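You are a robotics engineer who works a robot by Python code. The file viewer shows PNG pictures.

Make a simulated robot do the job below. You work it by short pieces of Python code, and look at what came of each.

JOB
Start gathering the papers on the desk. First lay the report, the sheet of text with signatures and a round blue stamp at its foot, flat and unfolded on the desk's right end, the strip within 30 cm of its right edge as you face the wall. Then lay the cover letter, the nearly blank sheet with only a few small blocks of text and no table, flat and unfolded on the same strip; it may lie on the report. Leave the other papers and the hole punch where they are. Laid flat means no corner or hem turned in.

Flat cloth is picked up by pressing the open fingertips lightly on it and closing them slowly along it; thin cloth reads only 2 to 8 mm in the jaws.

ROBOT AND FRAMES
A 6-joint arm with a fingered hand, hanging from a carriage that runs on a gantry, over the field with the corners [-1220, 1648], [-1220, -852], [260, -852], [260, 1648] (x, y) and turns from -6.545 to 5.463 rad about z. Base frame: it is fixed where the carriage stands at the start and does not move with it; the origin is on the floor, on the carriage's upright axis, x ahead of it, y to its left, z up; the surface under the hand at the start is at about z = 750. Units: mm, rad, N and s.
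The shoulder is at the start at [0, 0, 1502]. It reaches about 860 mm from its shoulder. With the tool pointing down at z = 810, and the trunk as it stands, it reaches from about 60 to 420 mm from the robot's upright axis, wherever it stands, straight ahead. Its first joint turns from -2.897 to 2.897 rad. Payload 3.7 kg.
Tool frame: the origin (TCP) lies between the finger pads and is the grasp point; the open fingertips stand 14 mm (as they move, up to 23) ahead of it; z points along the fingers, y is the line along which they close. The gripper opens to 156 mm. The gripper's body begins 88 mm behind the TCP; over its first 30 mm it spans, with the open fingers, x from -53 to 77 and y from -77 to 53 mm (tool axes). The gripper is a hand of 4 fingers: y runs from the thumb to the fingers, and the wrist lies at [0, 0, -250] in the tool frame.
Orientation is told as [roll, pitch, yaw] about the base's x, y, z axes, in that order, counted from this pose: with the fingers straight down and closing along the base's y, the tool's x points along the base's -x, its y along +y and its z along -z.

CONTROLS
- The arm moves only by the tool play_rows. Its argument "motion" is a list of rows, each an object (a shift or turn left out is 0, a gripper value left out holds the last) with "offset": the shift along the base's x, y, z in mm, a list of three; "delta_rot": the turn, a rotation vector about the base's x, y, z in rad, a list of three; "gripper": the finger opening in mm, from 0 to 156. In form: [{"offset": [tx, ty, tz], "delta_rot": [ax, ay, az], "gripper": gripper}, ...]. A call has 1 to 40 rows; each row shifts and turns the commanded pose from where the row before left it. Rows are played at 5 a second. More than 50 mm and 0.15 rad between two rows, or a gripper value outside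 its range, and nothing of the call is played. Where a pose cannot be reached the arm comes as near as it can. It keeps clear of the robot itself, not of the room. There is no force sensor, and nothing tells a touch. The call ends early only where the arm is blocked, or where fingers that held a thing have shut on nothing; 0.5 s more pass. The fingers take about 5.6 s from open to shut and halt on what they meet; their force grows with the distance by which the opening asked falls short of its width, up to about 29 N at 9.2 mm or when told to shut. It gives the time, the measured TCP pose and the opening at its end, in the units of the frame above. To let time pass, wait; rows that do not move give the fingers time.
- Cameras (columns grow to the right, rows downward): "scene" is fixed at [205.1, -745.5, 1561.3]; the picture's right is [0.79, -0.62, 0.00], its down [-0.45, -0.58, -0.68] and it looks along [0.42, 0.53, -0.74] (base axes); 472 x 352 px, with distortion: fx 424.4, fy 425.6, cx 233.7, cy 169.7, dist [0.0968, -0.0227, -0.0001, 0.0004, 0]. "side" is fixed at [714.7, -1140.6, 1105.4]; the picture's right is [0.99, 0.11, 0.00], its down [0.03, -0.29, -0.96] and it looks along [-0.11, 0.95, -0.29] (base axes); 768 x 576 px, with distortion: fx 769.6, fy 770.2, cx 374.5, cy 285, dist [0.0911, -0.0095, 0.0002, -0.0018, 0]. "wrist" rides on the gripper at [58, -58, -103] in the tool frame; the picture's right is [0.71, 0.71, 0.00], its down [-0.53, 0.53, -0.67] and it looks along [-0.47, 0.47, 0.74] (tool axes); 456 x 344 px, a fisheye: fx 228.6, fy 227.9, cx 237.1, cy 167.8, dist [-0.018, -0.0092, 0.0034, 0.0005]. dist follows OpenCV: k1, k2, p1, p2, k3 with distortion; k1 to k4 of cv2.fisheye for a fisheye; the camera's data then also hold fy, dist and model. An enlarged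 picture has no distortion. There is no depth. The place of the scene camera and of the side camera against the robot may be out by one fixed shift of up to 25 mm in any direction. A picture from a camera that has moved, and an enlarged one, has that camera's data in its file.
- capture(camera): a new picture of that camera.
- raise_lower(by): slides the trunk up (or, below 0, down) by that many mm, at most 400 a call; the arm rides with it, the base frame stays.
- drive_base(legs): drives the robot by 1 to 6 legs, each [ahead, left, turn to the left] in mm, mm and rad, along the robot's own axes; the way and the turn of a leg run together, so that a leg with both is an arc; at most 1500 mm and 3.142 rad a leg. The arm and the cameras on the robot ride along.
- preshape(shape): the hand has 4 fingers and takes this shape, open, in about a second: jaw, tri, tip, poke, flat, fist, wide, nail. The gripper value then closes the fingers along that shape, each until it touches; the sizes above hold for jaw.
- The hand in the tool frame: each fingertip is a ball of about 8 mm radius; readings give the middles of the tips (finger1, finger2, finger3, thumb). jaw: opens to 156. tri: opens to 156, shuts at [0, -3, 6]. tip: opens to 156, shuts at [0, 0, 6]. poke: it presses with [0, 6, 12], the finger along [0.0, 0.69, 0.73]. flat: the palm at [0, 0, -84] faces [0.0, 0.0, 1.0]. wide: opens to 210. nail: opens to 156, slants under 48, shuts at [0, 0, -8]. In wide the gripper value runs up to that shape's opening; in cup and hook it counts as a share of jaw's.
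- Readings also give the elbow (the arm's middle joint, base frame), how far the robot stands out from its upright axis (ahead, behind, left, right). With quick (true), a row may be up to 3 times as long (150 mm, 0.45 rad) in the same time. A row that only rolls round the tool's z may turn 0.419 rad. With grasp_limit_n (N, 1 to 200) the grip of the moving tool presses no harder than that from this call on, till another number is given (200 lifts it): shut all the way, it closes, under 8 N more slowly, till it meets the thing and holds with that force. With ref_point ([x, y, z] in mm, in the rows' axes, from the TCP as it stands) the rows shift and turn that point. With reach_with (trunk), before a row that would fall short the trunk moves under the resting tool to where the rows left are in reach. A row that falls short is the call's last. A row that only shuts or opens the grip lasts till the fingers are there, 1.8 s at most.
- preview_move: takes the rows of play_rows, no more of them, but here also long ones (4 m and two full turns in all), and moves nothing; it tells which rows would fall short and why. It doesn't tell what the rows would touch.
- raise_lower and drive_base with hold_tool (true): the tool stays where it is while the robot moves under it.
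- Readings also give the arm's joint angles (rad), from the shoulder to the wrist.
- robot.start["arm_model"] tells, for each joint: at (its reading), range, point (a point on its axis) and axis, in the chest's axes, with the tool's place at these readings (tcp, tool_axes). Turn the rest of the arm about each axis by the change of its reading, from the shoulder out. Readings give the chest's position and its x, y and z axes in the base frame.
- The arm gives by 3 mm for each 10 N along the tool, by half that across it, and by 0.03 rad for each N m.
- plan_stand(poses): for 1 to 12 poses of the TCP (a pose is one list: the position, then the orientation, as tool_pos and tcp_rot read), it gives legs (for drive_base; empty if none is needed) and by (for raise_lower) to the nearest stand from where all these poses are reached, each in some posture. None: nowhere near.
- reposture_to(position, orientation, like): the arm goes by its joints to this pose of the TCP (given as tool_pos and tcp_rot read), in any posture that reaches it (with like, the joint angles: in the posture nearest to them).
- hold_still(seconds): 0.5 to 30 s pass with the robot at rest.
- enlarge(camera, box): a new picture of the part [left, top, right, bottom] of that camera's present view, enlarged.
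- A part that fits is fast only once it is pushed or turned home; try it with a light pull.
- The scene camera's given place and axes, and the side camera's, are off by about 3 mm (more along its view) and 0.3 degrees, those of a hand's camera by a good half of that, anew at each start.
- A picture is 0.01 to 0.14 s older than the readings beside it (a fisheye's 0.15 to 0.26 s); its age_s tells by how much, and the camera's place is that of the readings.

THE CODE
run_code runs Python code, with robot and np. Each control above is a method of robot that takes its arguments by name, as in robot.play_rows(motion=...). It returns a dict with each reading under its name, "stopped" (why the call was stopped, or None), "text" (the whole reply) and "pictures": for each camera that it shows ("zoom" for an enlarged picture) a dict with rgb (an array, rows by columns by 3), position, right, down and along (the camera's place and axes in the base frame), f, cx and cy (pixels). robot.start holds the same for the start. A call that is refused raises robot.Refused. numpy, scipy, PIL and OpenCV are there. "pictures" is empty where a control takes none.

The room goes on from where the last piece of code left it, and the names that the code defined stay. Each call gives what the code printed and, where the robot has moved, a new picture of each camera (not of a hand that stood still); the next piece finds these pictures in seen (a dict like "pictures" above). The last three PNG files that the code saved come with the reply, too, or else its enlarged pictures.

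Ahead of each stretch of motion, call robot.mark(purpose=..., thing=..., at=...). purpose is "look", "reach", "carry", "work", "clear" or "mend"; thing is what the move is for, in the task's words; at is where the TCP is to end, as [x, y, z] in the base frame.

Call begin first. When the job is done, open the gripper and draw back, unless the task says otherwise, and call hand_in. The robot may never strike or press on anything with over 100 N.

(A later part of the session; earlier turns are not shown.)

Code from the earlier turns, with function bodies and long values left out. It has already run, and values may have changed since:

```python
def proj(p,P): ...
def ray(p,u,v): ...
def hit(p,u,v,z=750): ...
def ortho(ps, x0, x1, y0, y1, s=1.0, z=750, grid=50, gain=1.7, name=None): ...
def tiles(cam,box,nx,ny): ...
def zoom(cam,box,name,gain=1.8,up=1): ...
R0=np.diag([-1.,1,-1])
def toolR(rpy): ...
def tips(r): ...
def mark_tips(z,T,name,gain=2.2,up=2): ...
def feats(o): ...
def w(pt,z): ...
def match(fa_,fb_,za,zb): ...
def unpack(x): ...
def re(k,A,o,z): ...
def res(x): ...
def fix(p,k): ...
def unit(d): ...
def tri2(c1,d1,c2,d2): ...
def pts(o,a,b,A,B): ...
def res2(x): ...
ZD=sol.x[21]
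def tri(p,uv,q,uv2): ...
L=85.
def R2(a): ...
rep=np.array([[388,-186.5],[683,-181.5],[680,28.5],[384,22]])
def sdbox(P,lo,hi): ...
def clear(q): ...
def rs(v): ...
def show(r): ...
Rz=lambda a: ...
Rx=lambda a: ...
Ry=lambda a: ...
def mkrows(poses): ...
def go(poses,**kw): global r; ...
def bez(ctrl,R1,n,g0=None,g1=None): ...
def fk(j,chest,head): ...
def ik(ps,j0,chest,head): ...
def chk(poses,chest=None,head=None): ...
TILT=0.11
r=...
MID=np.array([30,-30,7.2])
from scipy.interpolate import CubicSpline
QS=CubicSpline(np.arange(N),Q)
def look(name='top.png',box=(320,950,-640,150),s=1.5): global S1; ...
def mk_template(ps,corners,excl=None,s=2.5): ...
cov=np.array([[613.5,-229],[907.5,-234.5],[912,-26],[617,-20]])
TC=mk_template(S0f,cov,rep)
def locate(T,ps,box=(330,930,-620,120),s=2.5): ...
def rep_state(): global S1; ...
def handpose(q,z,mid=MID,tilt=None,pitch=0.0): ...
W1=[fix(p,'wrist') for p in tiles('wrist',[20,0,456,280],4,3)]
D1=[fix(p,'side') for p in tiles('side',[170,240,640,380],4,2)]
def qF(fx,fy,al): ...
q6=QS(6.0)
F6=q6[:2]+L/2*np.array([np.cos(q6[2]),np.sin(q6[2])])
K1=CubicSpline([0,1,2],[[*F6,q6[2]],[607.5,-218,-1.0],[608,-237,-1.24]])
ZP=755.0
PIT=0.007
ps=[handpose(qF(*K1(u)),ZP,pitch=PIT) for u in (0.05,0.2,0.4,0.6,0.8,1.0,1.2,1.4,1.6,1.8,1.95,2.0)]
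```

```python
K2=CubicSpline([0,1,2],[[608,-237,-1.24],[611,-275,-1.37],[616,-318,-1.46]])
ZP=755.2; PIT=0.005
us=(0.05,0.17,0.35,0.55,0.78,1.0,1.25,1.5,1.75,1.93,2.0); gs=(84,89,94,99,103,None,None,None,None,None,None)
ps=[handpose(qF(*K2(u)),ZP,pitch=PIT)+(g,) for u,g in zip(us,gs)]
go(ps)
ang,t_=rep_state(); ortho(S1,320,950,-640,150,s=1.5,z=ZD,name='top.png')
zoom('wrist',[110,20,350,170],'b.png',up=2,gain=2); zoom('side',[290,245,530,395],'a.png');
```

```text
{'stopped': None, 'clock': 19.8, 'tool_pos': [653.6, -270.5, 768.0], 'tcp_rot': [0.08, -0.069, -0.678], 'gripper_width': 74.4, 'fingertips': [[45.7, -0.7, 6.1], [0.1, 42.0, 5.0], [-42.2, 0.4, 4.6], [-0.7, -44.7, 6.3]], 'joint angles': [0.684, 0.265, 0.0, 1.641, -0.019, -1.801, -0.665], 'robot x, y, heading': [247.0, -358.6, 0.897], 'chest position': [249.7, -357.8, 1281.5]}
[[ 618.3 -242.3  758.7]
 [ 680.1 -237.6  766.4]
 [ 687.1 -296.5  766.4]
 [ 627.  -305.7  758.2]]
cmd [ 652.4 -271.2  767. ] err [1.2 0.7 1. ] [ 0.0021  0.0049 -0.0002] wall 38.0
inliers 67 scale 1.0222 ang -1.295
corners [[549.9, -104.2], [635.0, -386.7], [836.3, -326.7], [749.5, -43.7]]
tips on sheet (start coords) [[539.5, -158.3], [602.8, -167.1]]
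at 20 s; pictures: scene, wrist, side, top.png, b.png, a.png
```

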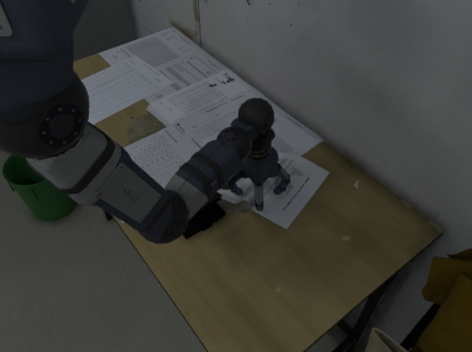

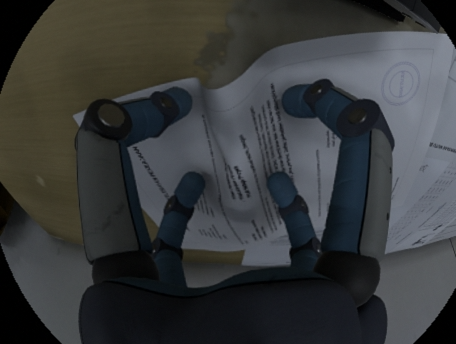

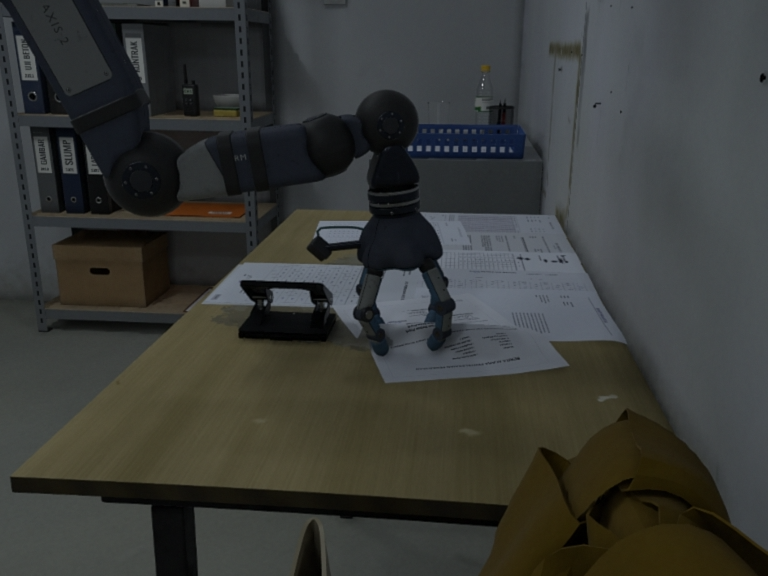

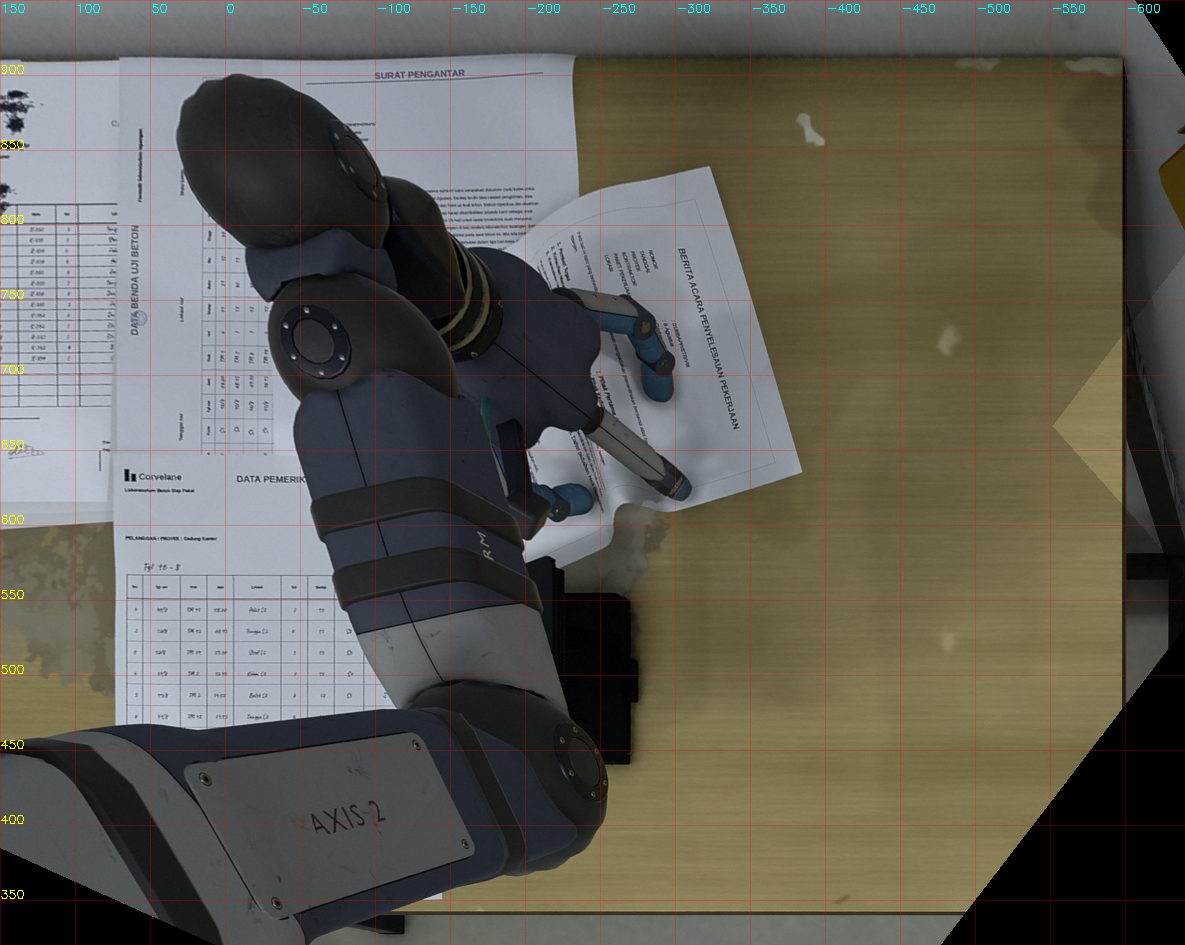

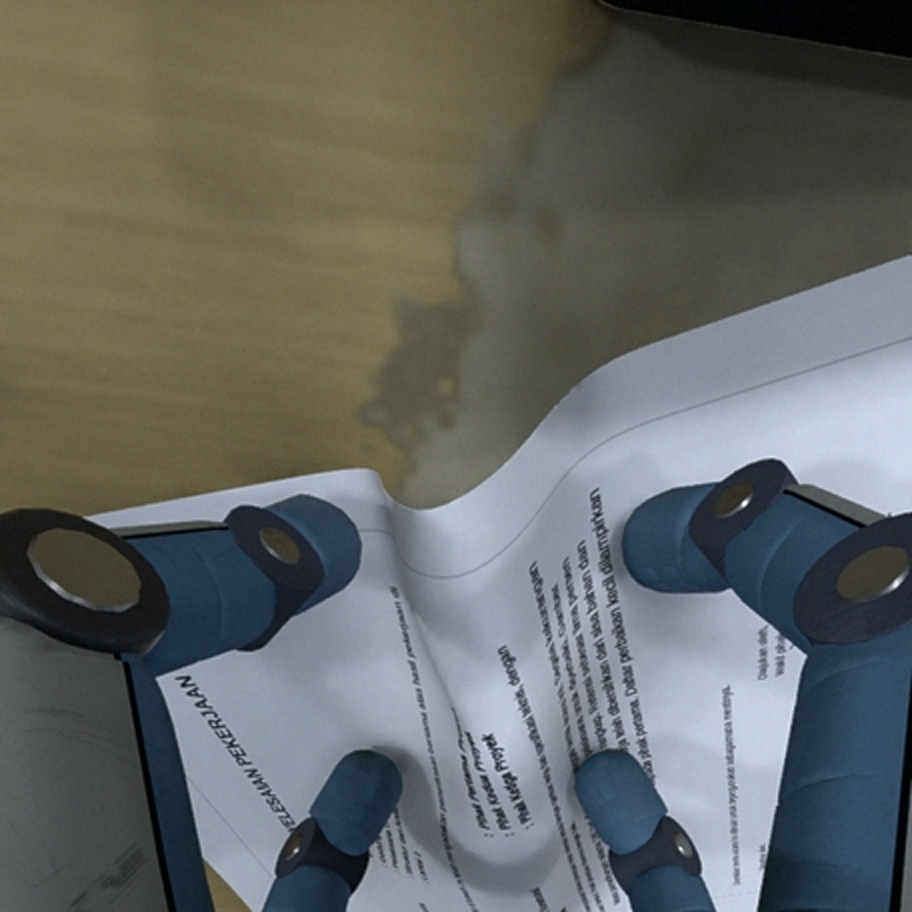

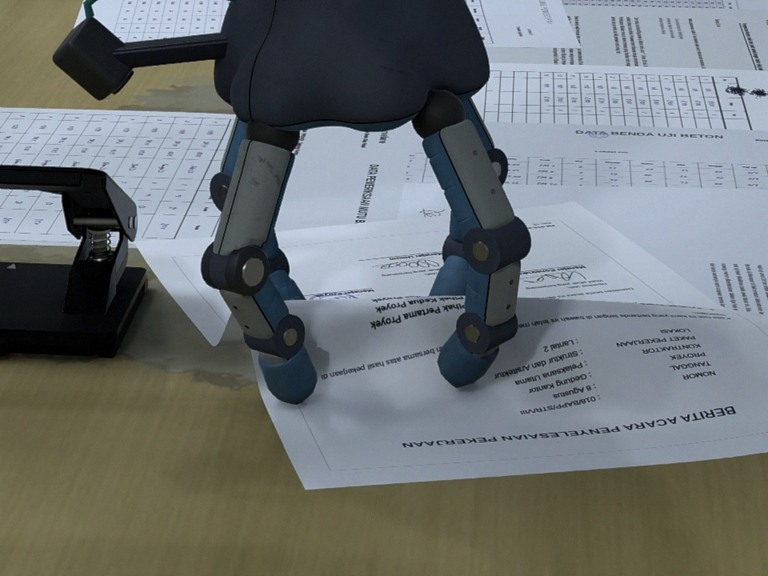

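```python
print(r['text'])
W1=[fix(p,'wrist') for p in tiles('wrist',[20,0,456,280],4,3)]
ortho(W1,480,930,-420,30,s=2.2,z=752.5,grid=50,name='a.png',gain=1.9)
zoom('side',[480,260,650,380],'b.png'); print(locate(TC,S1))
```

```text
clock: 19.8
tool_pos: [653.6, -270.5, 768.0]
tcp_rot: [0.08, -0.069, -0.678]
gripper_width: 74.4
shape: jaw
fingertips: [[45.7, -0.7, 6.1], [0.1, 42.0, 5.0], [-42.2, 0.4, 4.6], [-0.7, -44.7, 6.3]]
joint angles: [0.684, 0.265, 0.0, 1.641, -0.019, -1.801, -0.665]
elbow: [372.8, -332.9, 963.7]
joints allow a turn about the tool's z of: [3.665, -2.269]
trunk travel left (down, up): [-347.0, 332.0]
robot x, y, heading: [247.0, -358.6, 0.897]
stands out: [394.0, 94.0, 94.0, 335.0]
chest position: [249.7, -357.8, 1281.5]
chest axes: [[0.6235, 0.7818, 0.0001], [-0.7818, 0.6235, 0.0], [0.0, -0.0001, 1.0]]
inliers 149 scale 1.001 ang 0.046
(np.float64(0.046135661604776904), array([ -3.00866362, -40.84677237]))
at 20 s; pictures: a.png, b.png
```

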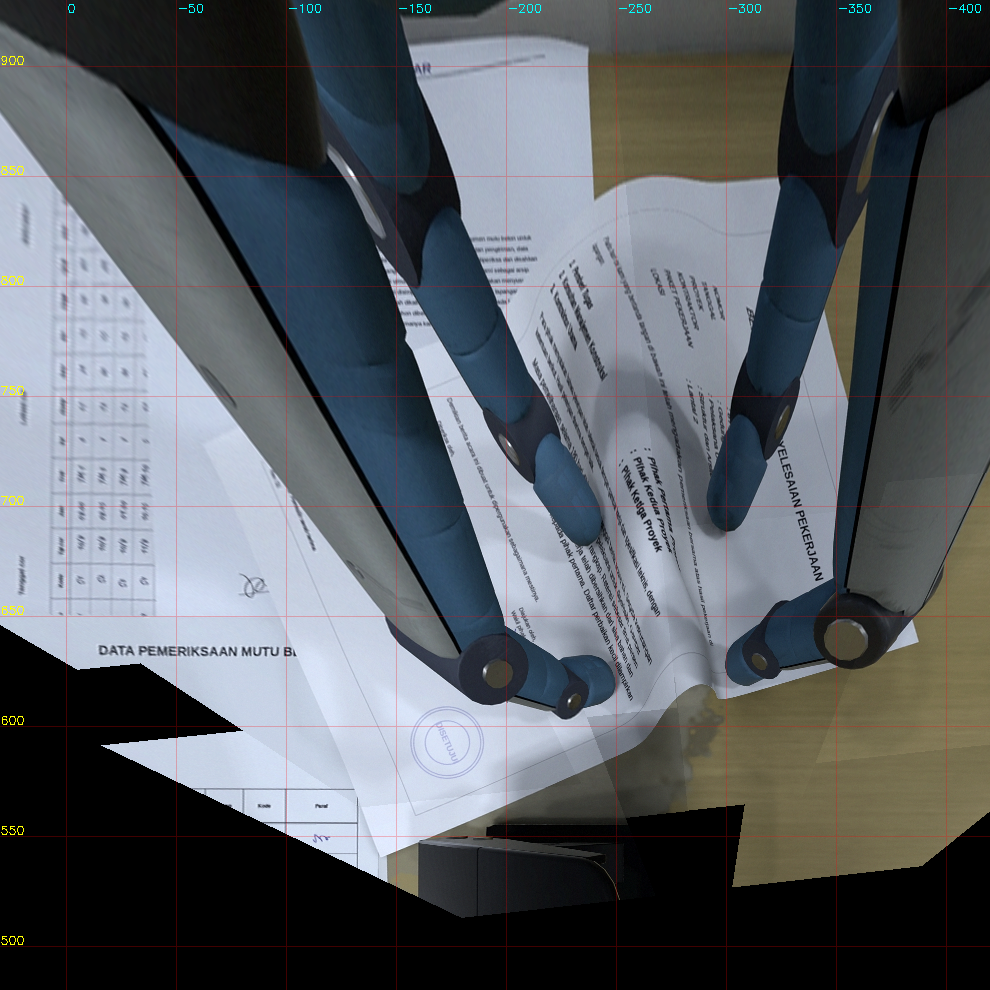

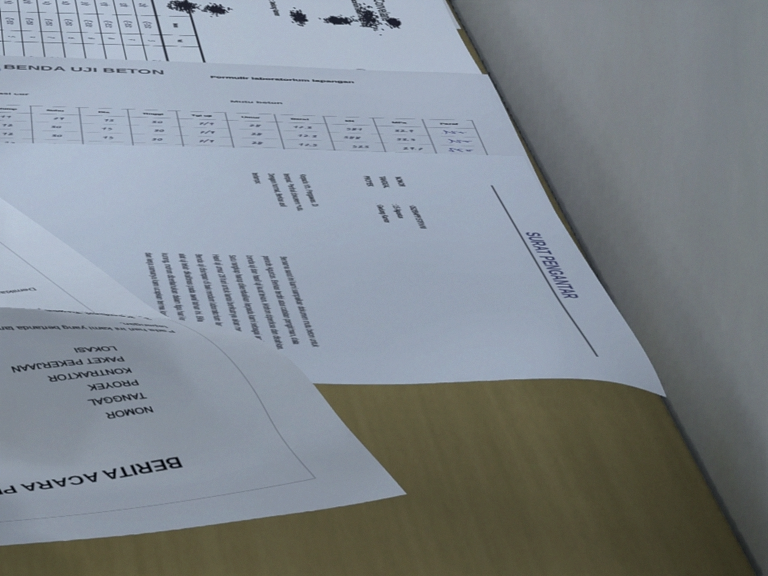

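```python
repL=(rep-[554.5,-160])@R2(-0.15); cL=repL.mean(0)
key=np.array([qF(616,-318,-1.46),[634,-322,-1.45],[651,-378,-1.39],[655,-432,-1.25],[653,-475,-1.0]])
K3=CubicSpline(range(5),key)
us=(0.08,0.25,0.5,0.78,1.06,1.34,1.62,1.9,2.18,2.46,2.74,3.0,3.25,3.5,3.72,3.9,4.0)
for u in us: print(K3(u).round(2),clear(K3(u)).round(0))
ps=[handpose(K3(u),ZP,pitch=PIT)+(110 if i==2 else None,) for i,u in enumerate(us)]
print(robot.preview_move(motion=mkrows(ps))['text'])
go(ps)
ang,t_=rep_state(); ortho(S1,320,950,-640,150,s=1.5,z=ZD,name='top.png')
zoom('wrist',[110,20,350,170],'b.png',up=2,gain=2); zoom('side',[290,255,650,475],'a.png');
```

```text
[ 613.07 -278.81   -1.46] [  1.   9.  99.  57.  84.  60. 189.  60.]
[ 616.92 -285.72   -1.46] [  4.  15. 105.  61.  81.  62. 183.  64.]
[ 622.68 -296.88   -1.46] [  8.  26. 117.  67.  75.  58. 171.  70.]
[ 629.12 -310.56   -1.46] [ 13.  39. 130.  73.  68.  46. 158.  76.]
[ 635.29 -325.21   -1.45] [ 16.  54. 145.  80.  61.  37. 143.  83.]
[ 640.96 -340.57   -1.44] [ 18.  69. 160.  89.  55.  34. 128.  92.]
[ 645.9  -356.36   -1.42] [ 18.  85. 176.  99.  49.  39. 113. 102.]
[ 649.87 -372.32   -1.4 ] [ 15. 101. 192. 110.  44.  51.  97. 112.]
[ 652.64 -388.16   -1.37] [ 20. 118. 209. 121.  39.  65.  82. 123.]
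[ 654.26 -403.68   -1.34] [ 16. 133. 224. 131.  36.  80.  67. 134.]
[ 654.96 -418.68   -1.3 ] [  9. 149. 240. 142.  34.  95.  53. 144.]
[ 655.   -432.     -1.25] [ -3. 163. 254. 152.  32. 109.  42. 154.]
[ 654.65 -444.11   -1.2 ] [  4. 176. 267. 161.  31. 122.  32. 163.]
[ 654.09 -455.39   -1.14] [ 16. 188. 279. 170.  31. 134.  23. 171.]
[ 653.55 -464.55   -1.08] [ 24. 198. 289. 177.  32. 145.  17. 179.]
[ 653.17 -471.43   -1.03] [ 30. 206. 297. 183.  34. 153.  14. 185.]
[ 653. -475.   -1.] [ 32. 210. 301. 187.  35. 158.  12. 188.]
every row is in reach
fingertips at the last pose, as now bent (base frame): [[644.0, -442.0, 758.0], [697.0, -411.0, 765.0], [729.0, -461.0, 765.0], [679.0, -495.0, 757.0]]
{'stopped': None, 'clock': 23.5, 'tool_pos': [689.9, -451.1, 768.5], 'tcp_rot': [0.079, -0.066, -0.22], 'gripper_width': 70.4, 'fingertips': [[42.8, 1.0, 5.6], [0.0, 42.3, 5.4], [-42.0, 0.1, 5.4], [0.2, -41.5, 6.0]], 'joint angles': [1.087, 0.421, 0.0, 1.405, 0.394, -1.772, -1.929], 'robot x, y, heading': [247.0, -358.6, 0.897], 'chest position': [249.8, -357.7, 1281.5]}
[[ 648.9 -440.5  760.2]
 [ 699.3 -409.6  766.5]
 [ 731.3 -459.8  765.9]
 [ 681.4 -491.1  759.3]]
cmd [ 687.9 -452.7  767. ] err [2.  1.6 1.5] [-0.0006  0.0085 -0.0023] wall 33.3
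inliers 102 scale 1.0054 ang -0.733
corners [[529.7, -380.2], [752.2, -573.9], [890.6, -415.9], [666.3, -222.6]]
tips on sheet (start coords) [[516.9, -151.5], [574.9, -167.4]]
at 24 s; pictures: scene, wrist, side, top.png, b.png, a.png
```

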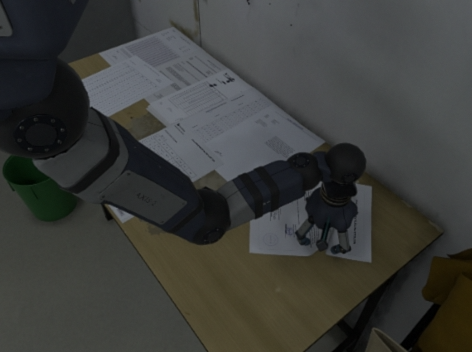

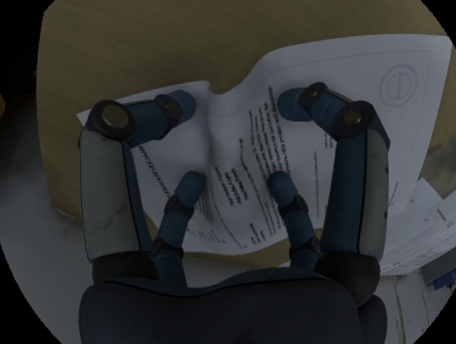

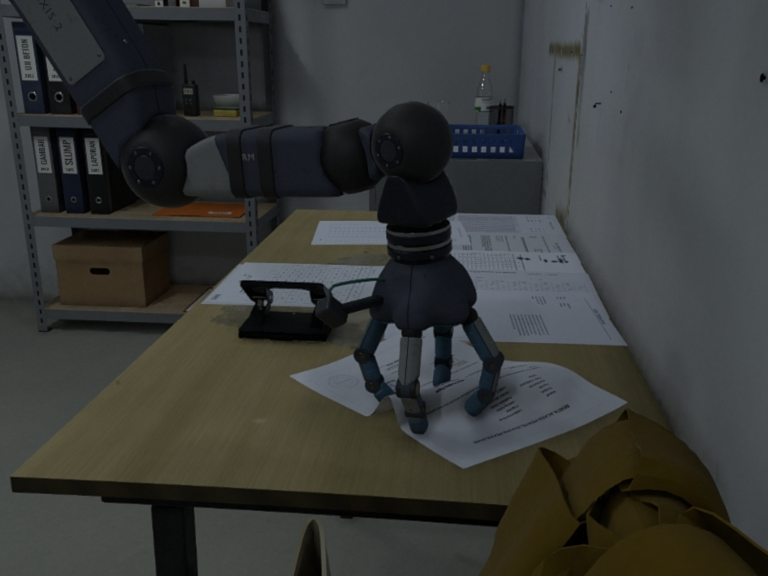

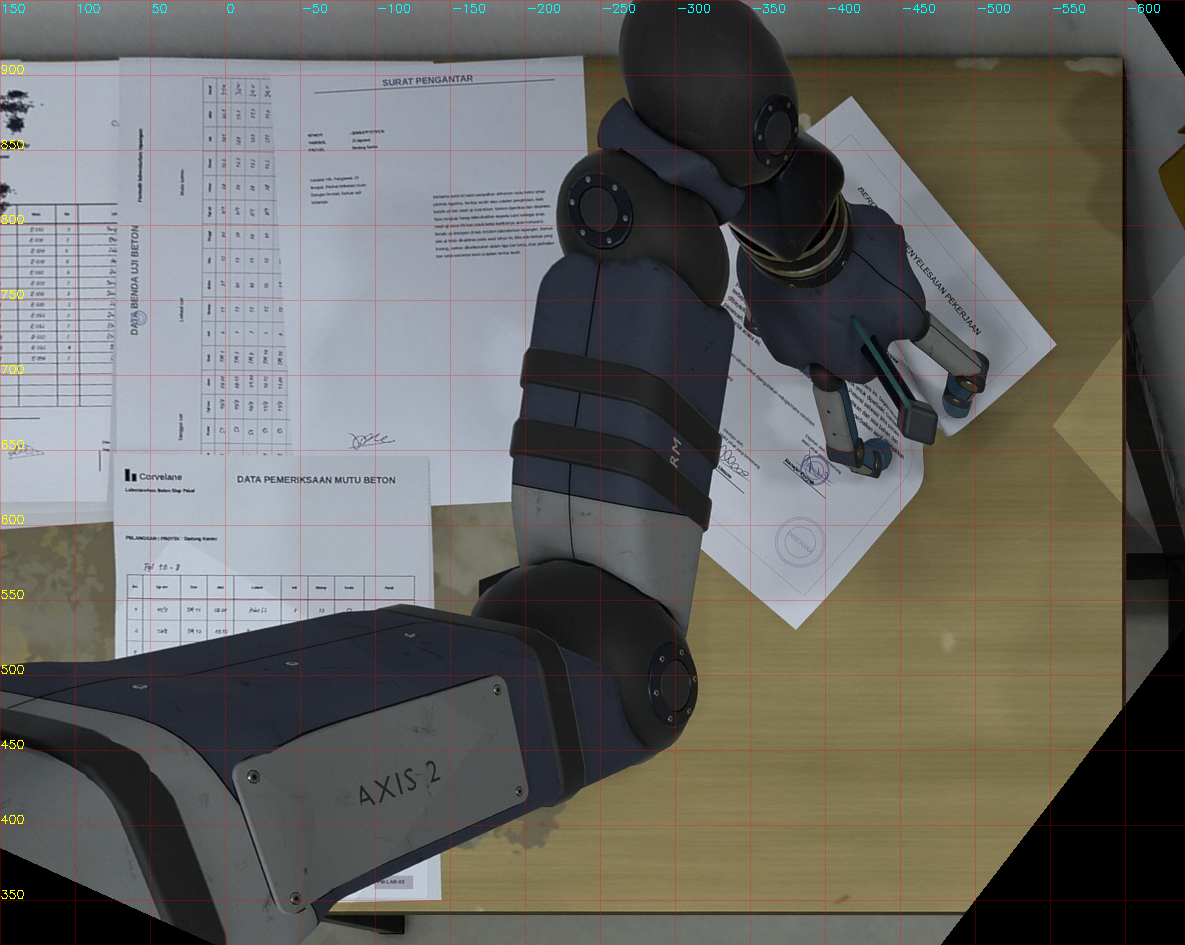

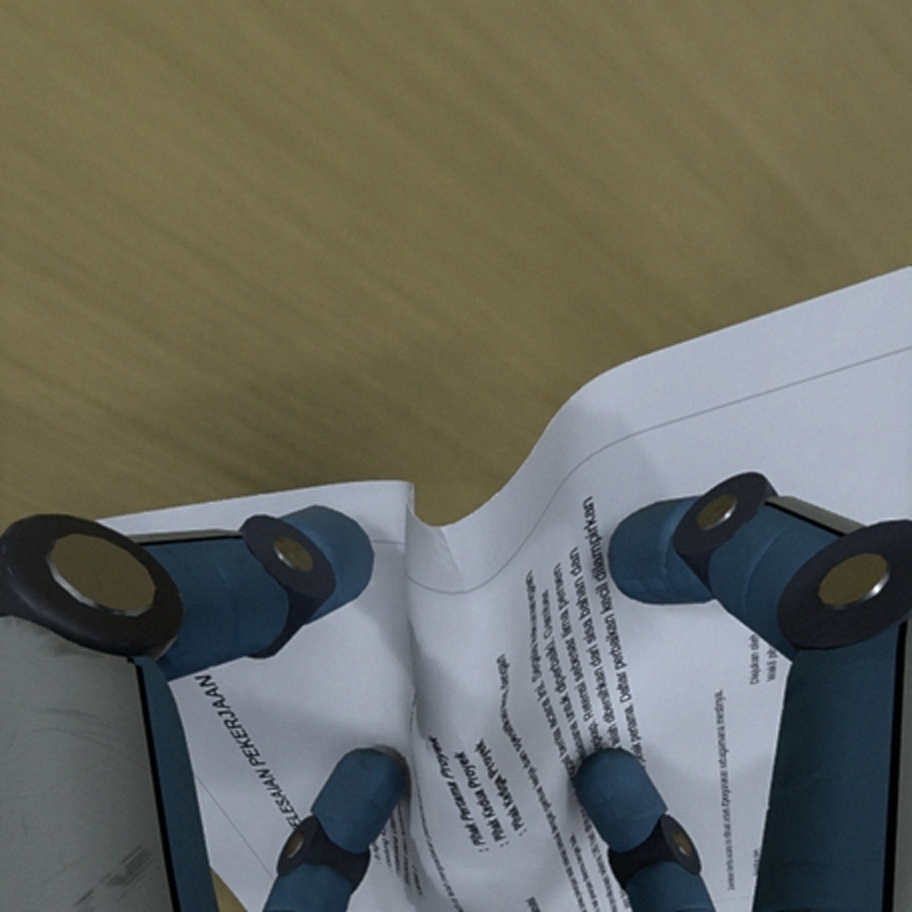

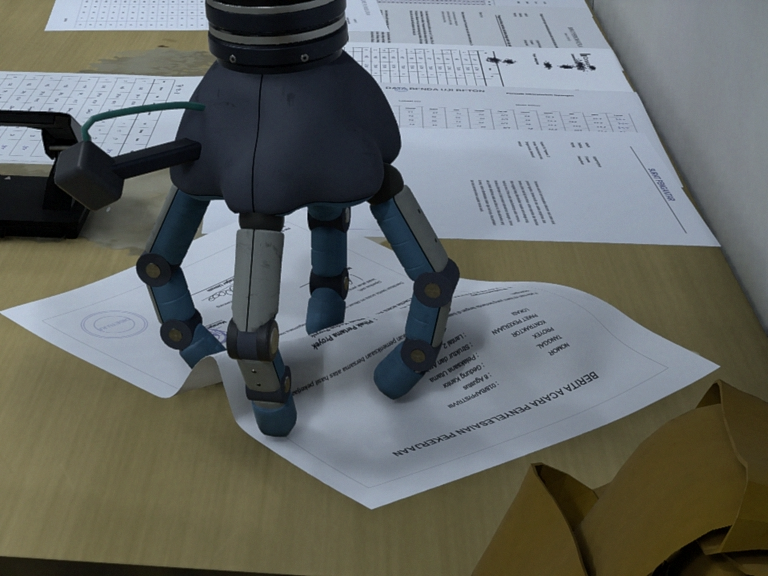

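```python
key=np.array([[653,-475,-1.0,.11],[656,-510,-.72,.11],[653,-536,-.47,.10],[620,-544,-.28,.09],[572,-539,-.2,.08],[526,-530,-.17,.07]])
K4=CubicSpline(range(6),key)
us=(0.1,0.3,0.55,0.8,1.05,1.3,1.55,1.8,2.05,2.3,2.6,2.9,3.2,3.5,3.8,4.1,4.4,4.65,4.87,5.0)
ps=[handpose(K4(u)[:3],ZP+(.11-K4(u)[3])*12.7,pitch=PIT,tilt=K4(u)[3]) for u in us]
chk(ps); print(robot.preview_move(motion=mkrows(ps))['text'])
```

```text
0 [ 687. -455.  767.] [ 1.09  0.42  0.    1.4   0.44 -1.77 -2.01] 0.0 
1 [ 685. -460.  767.] [ 1.11  0.42  0.    1.4   0.46 -1.77 -2.1 ] 0.0 
2 [ 684. -467.  767.] [ 1.12  0.43  0.    1.38  0.48 -1.77 -2.21] 0.0 
3 [ 684. -474.  767.] [ 1.13  0.45  0.    1.36  0.5  -1.78 -2.31] 0.0 
4 [ 683. -480.  767.] [ 1.15  0.46  0.    1.34  0.51 -1.78 -2.4 ] 0.0 
5 [ 682. -486.  767.] [ 1.16  0.47  0.    1.32  0.51 -1.78 -2.48] 0.0 
6 [ 680. -492.  767.] [ 1.18  0.47  0.    1.31  0.5  -1.79 -2.54] 0.0 
7 [ 676. -496.  767.] [ 1.19  0.47  0.    1.32  0.47 -1.79 -2.6 ] 0.0 
8 [ 671. -500.  767.] [ 1.21  0.46  0.    1.34  0.44 -1.81 -2.64] 0.0 
9 [ 662. -502.  767.] [ 1.22  0.44  0.    1.37  0.4  -1.82 -2.67] 0.0 
10 [ 650. -504.  767.] [ 1.24  0.41  0.    1.42  0.35 -1.85 -2.69] 0.0 
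11 [ 636. -504.  766.] [ 1.26  0.37  0.    1.48  0.31 -1.87 -2.72] 0.0 
12 [ 622. -503.  766.] [ 1.28  0.33  0.    1.55  0.27 -1.9  -2.74] 0.0 
13 [ 606. -502.  766.] [ 1.29  0.28  0.    1.61  0.24 -1.92 -2.75] 0.0 
14 [ 591. -500.  766.] [ 1.3   0.24  0.    1.68  0.22 -1.94 -2.76] 0.0 
15 [ 575. -497.  766.] [ 1.31  0.19  0.    1.74  0.2  -1.96 -2.76] 0.0 
16 [ 560. -494.  766.] [ 1.33  0.15  0.    1.79  0.19 -1.98 -2.77] 0.0 
17 [ 548. -492.  766.] [ 1.33  0.12  0.    1.84  0.17 -1.99 -2.77] 0.0 
18 [ 539. -490.  766.] [ 1.34  0.09  0.    1.87  0.16 -1.99 -2.78] 0.0 
19 [ 533. -489.  766.] [ 1.35  0.08  0.    1.89  0.16 -2.   -2.78] 0.0 
every row is in reach
fingertips at the last pose, as now bent (base frame): [[498.0, -512.0, 758.0], [508.0, -453.0, 762.0], [568.0, -464.0, 761.0], [557.0, -522.0, 757.0]]
at 24 s; pictures: scene, wrist, side
```

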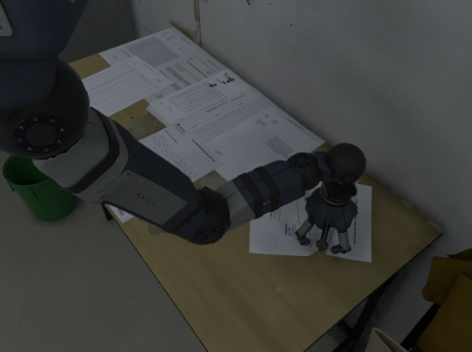

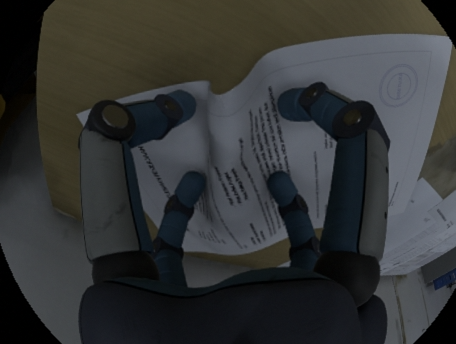

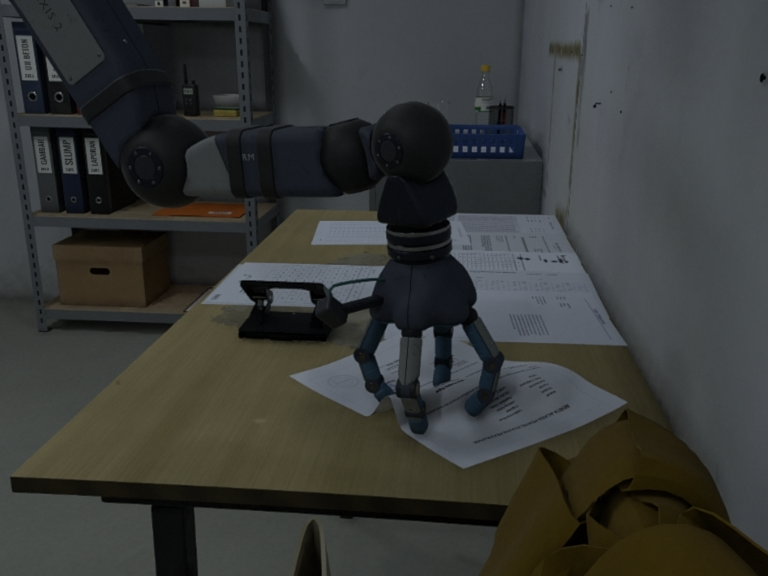

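```python
go(ps[:16])
ang,t_=rep_state(); ortho(S1,320,950,-640,150,s=1.5,z=ZD,name='top.png')
def wtop(box,name='b.png',s=2.0):
    global W1
    W1=[fix(p,'wrist') for p in tiles('wrist',[0,0,456,290],4,3)]
    return ortho(W1,*box,s=s,z=752.5,grid=50,name=name,gain=1.9)
wtop((320,800,-640,-200)); zoom('side',[120,270,520,500],'a.png');
```

```text
{'stopped': None, 'clock': 27.1, 'tool_pos': [576.3, -497.2, 766.2], 'tcp_rot': [0.055, -0.049, 0.587], 'gripper_width': 68.0, 'fingertips': [[41.8, 0.6, 5.3], [0.0, 41.2, 5.5], [-41.2, 0.2, 6.1], [0.0, -40.5, 5.5]], 'joint angles': [1.312, 0.194, 0.0, 1.744, 0.188, -1.963, -2.751], 'robot x, y, heading': [246.9, -358.6, 0.897], 'chest position': [249.7, -357.8, 1281.6]}
[[ 541.3 -519.4  758.9]
 [ 553.5 -462.6  763. ]
 [ 610.5 -473.8  762.1]
 [ 598.8 -530.4  758.5]]
cmd [ 575.3 -497.2  766.1] err [1.  0.  0.1] [-0.0055  0.0003 -0.0006] wall 14.3
inliers 166 scale 1.0018 ang 0.043
corners [[412.4, -550.2], [706.9, -532.4], [694.8, -322.8], [399.4, -342.1]]
tips on sheet (start coords) [[518.1, -161.3], [575.1, -174.8]]
at 27 s; pictures: scene, wrist, side, top.png, b.png, a.png
```

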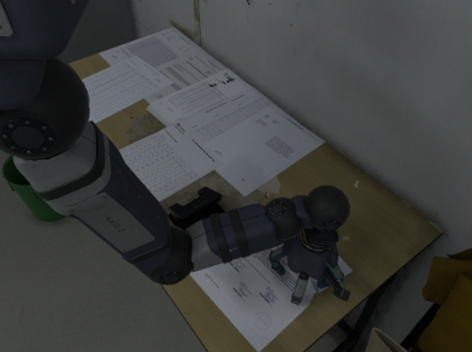

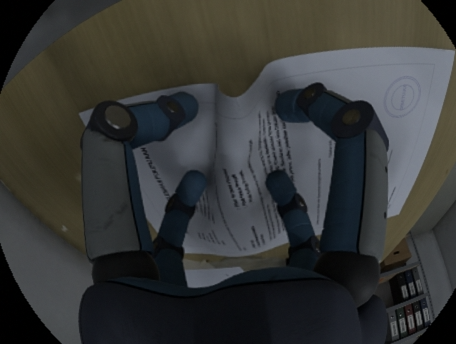

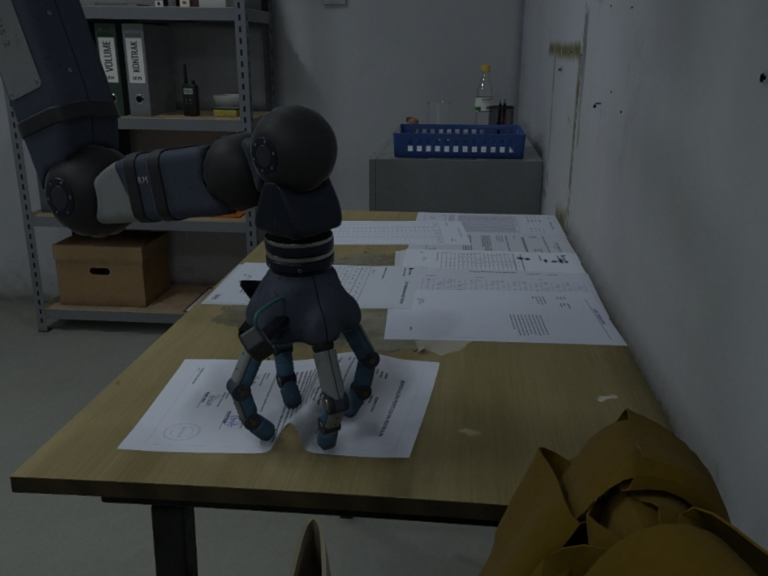

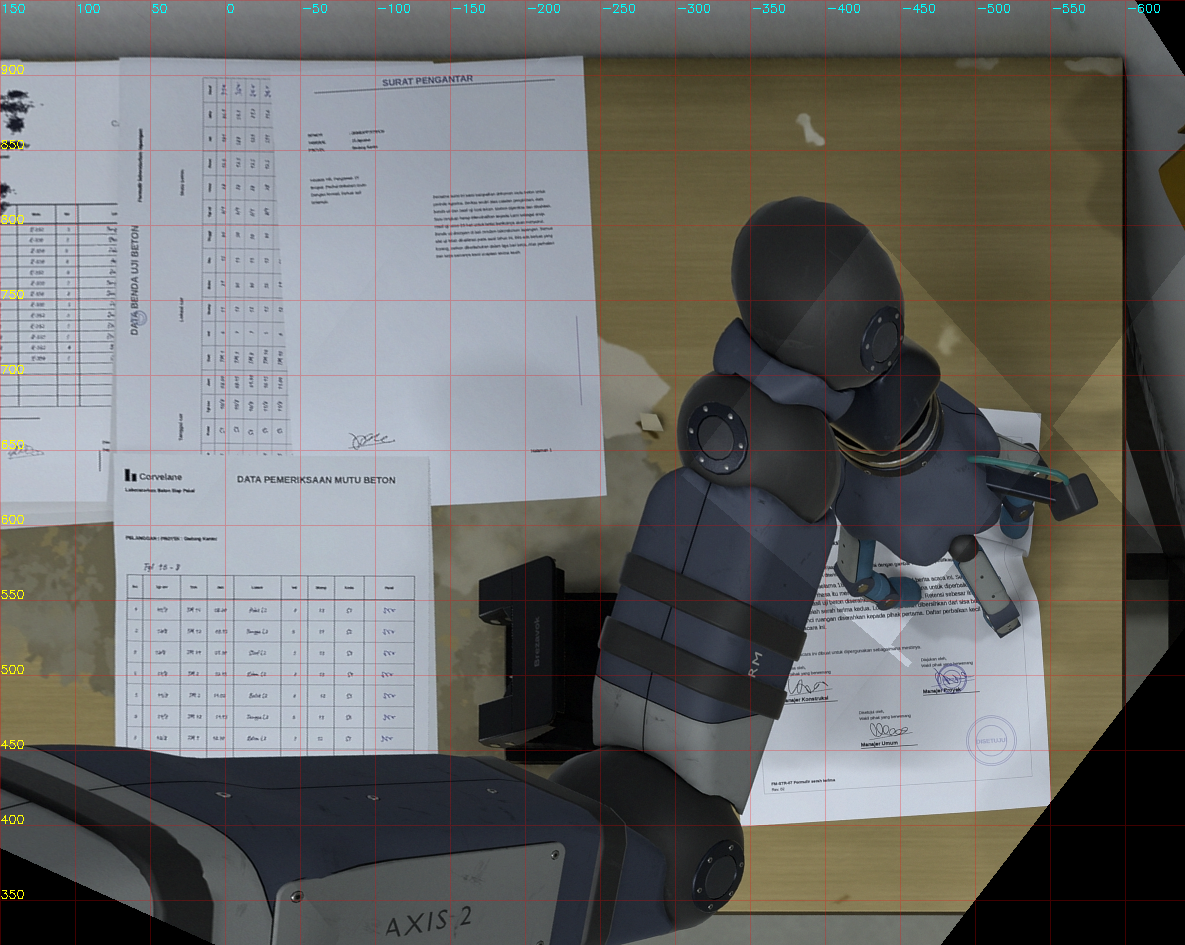

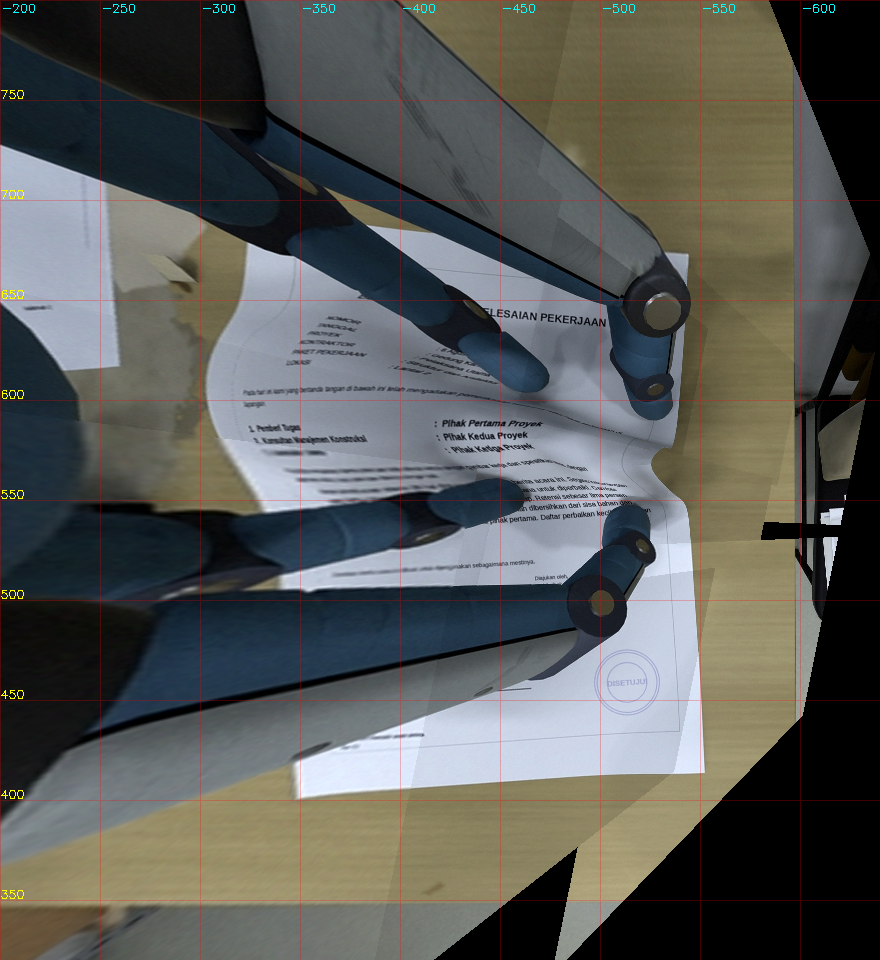

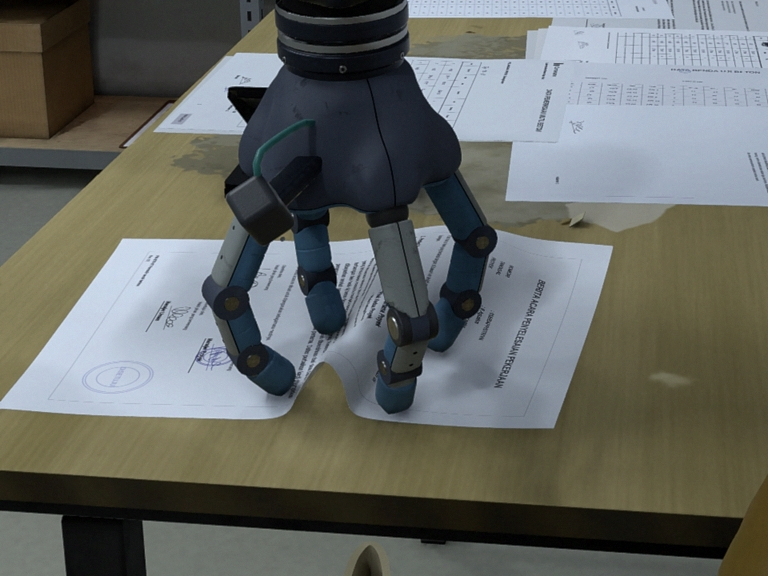

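```python
qa=K4(4.1); qb=np.array([530,-536,-0.19,.07])
ps=[]
for u in (.12,.36,.64,.88,1):
    q=qa+(qb-qa)*u; ps.append(handpose(q[:3],ZP+(.11-q[3])*12.7,pitch=PIT,tilt=q[3]))
go(ps)
robot.mark(purpose='clear',thing='the report',at=[538,-494,770])
ps=[handpose(qb[:3],755.8+.42*i,pitch=PIT,tilt=.07-.004*i)+(125,) for i in range(1,9)]
go(ps)
ang,t_=rep_state()
wtop((320,800,-640,-200)); zoom('side',[60,280,480,510],'a.png');
```

```text
{'stopped': None, 'clock': 28.4, 'tool_pos': [539.0, -494.5, 766.0], 'tcp_rot': [0.053, -0.051, 0.589], 'gripper_width': 68.0, 'fingertips': [[41.8, 0.6, 5.3], [0.0, 41.2, 5.5], [-41.2, 0.2, 6.1], [0.0, -40.5, 5.5]], 'joint angles': [1.356, 0.094, 0.0, 1.873, 0.169, -1.993, -2.777], 'robot x, y, heading': [247.0, -358.6, 0.897], 'chest position': [249.9, -358.0, 1281.6]}
[[ 504.  -516.8  758.6]
 [ 516.1 -460.   762.7]
 [ 573.2 -471.   762. ]
 [ 561.6 -527.7  758.4]]
cmd [ 537.9 -494.9  765.9] err [1.1 0.4 0.1] [ 0.0028 -0.0042 -0.005 ] wall 4.1
{'stopped': None, 'clock': 30.3, 'tool_pos': [538.0, -494.9, 767.3], 'tcp_rot': [0.031, -0.022, 0.591], 'gripper_width': 124.7, 'fingertips': [[69.2, 0.1, 6.7], [-0.2, 69.1, 7.5], [-68.6, -0.1, 6.8], [-0.4, -69.9, 7.2]], 'joint angles': [1.349, 0.087, 0.0, 1.887, 0.089, -1.993, -2.695], 'robot x, y, heading': [247.0, -358.6, 0.897], 'chest position': [249.7, -357.8, 1281.5]}
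[[ 480.5 -533.1  759.1]
 [ 499.7 -437.2  762. ]
 [ 595.  -456.5  762. ]
 [ 577.3 -552.4  757.9]]
cmd [ 538.  -494.6  768. ] err [ 0.  -0.3 -0.7] [-0.0003  0.0014 -0.0039] wall 5.8
inliers 245 scale 1.0017 ang -0.061
corners [[346.7, -550.3], [641.4, -563.4], [651.2, -353.6], [355.4, -342.0]]
tips on sheet (start coords) [[520.6, -161.1], [618.4, -174.5]]
at 30 s; pictures: scene, wrist, side, b.png, a.png
```

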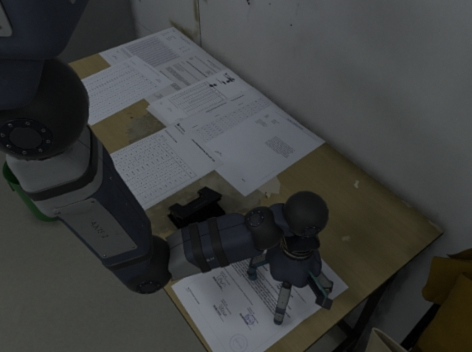

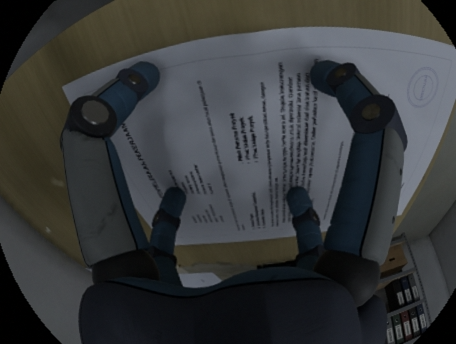

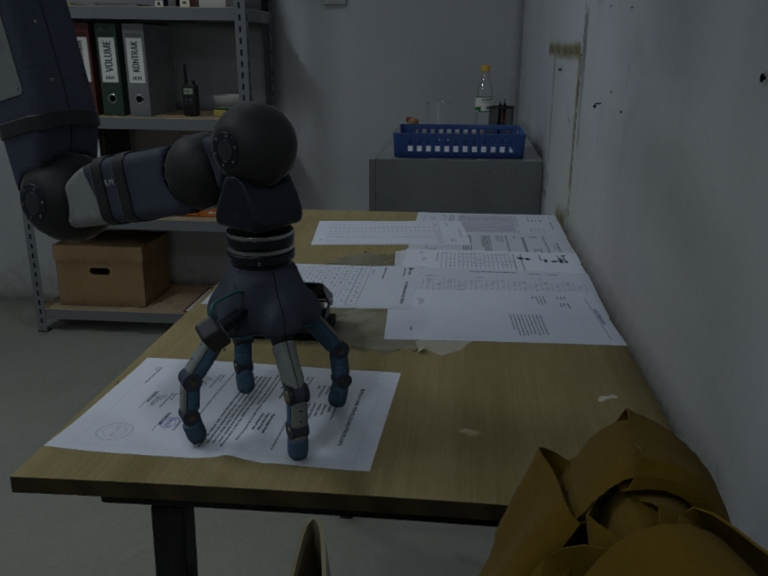

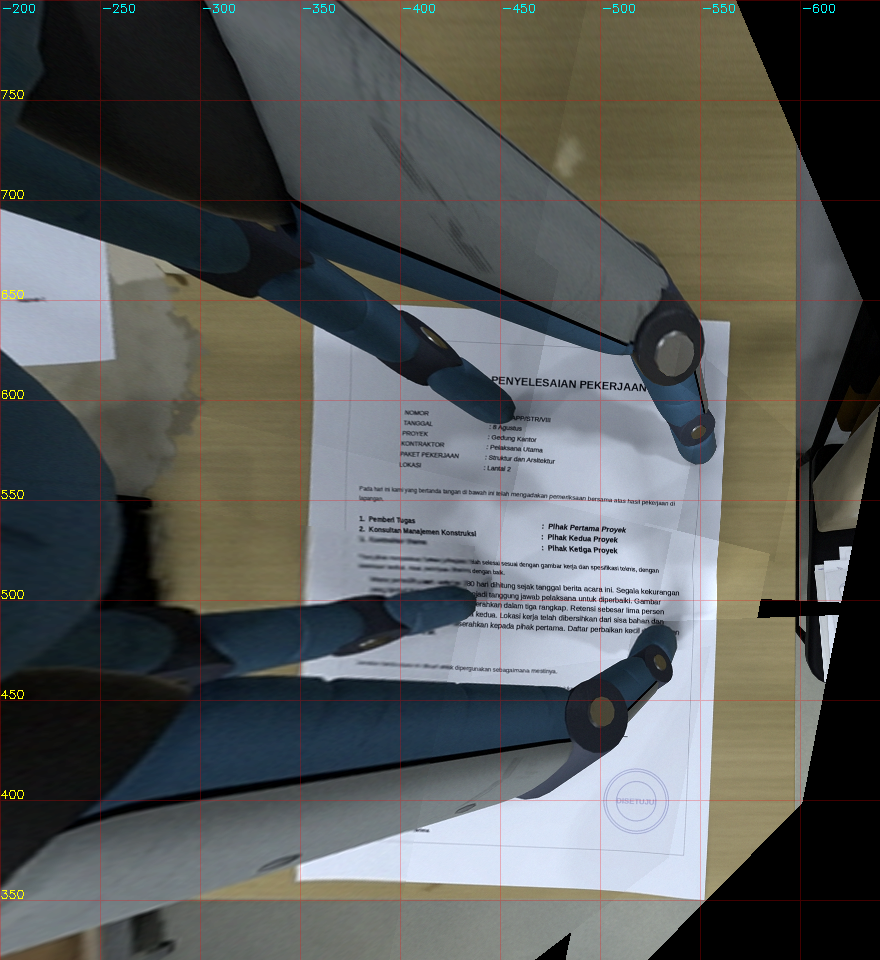

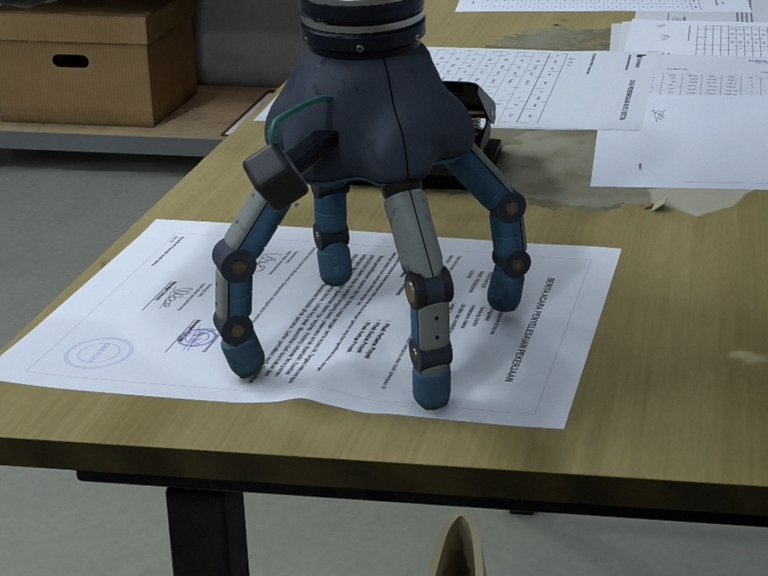

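```python
za=fix(zoom('side',[180,400,320,490],'a.png'),'side')
angC,tC=locate(TC,S1); cov1=cov@R2(angC).T+tC; print(cov1.round(1))
S2=[fix(p,'scene') for p in tiles('scene',[170,80,340,215],3,3)]
ortho(S2,560,930,-340,60,s=2.6,z=ZD,name='b.png',gain=1.9)
zoom('side',[370,275,500,365],'c.png');
```

```text
inliers 241 scale 1.0001 ang 0.073
[[ 619.5 -254.1]
 [ 913.2 -238.1]
 [ 902.4  -29.8]
 [ 607.7  -45.4]]
at 30 s; pictures: a.png, b.png, c.png
```

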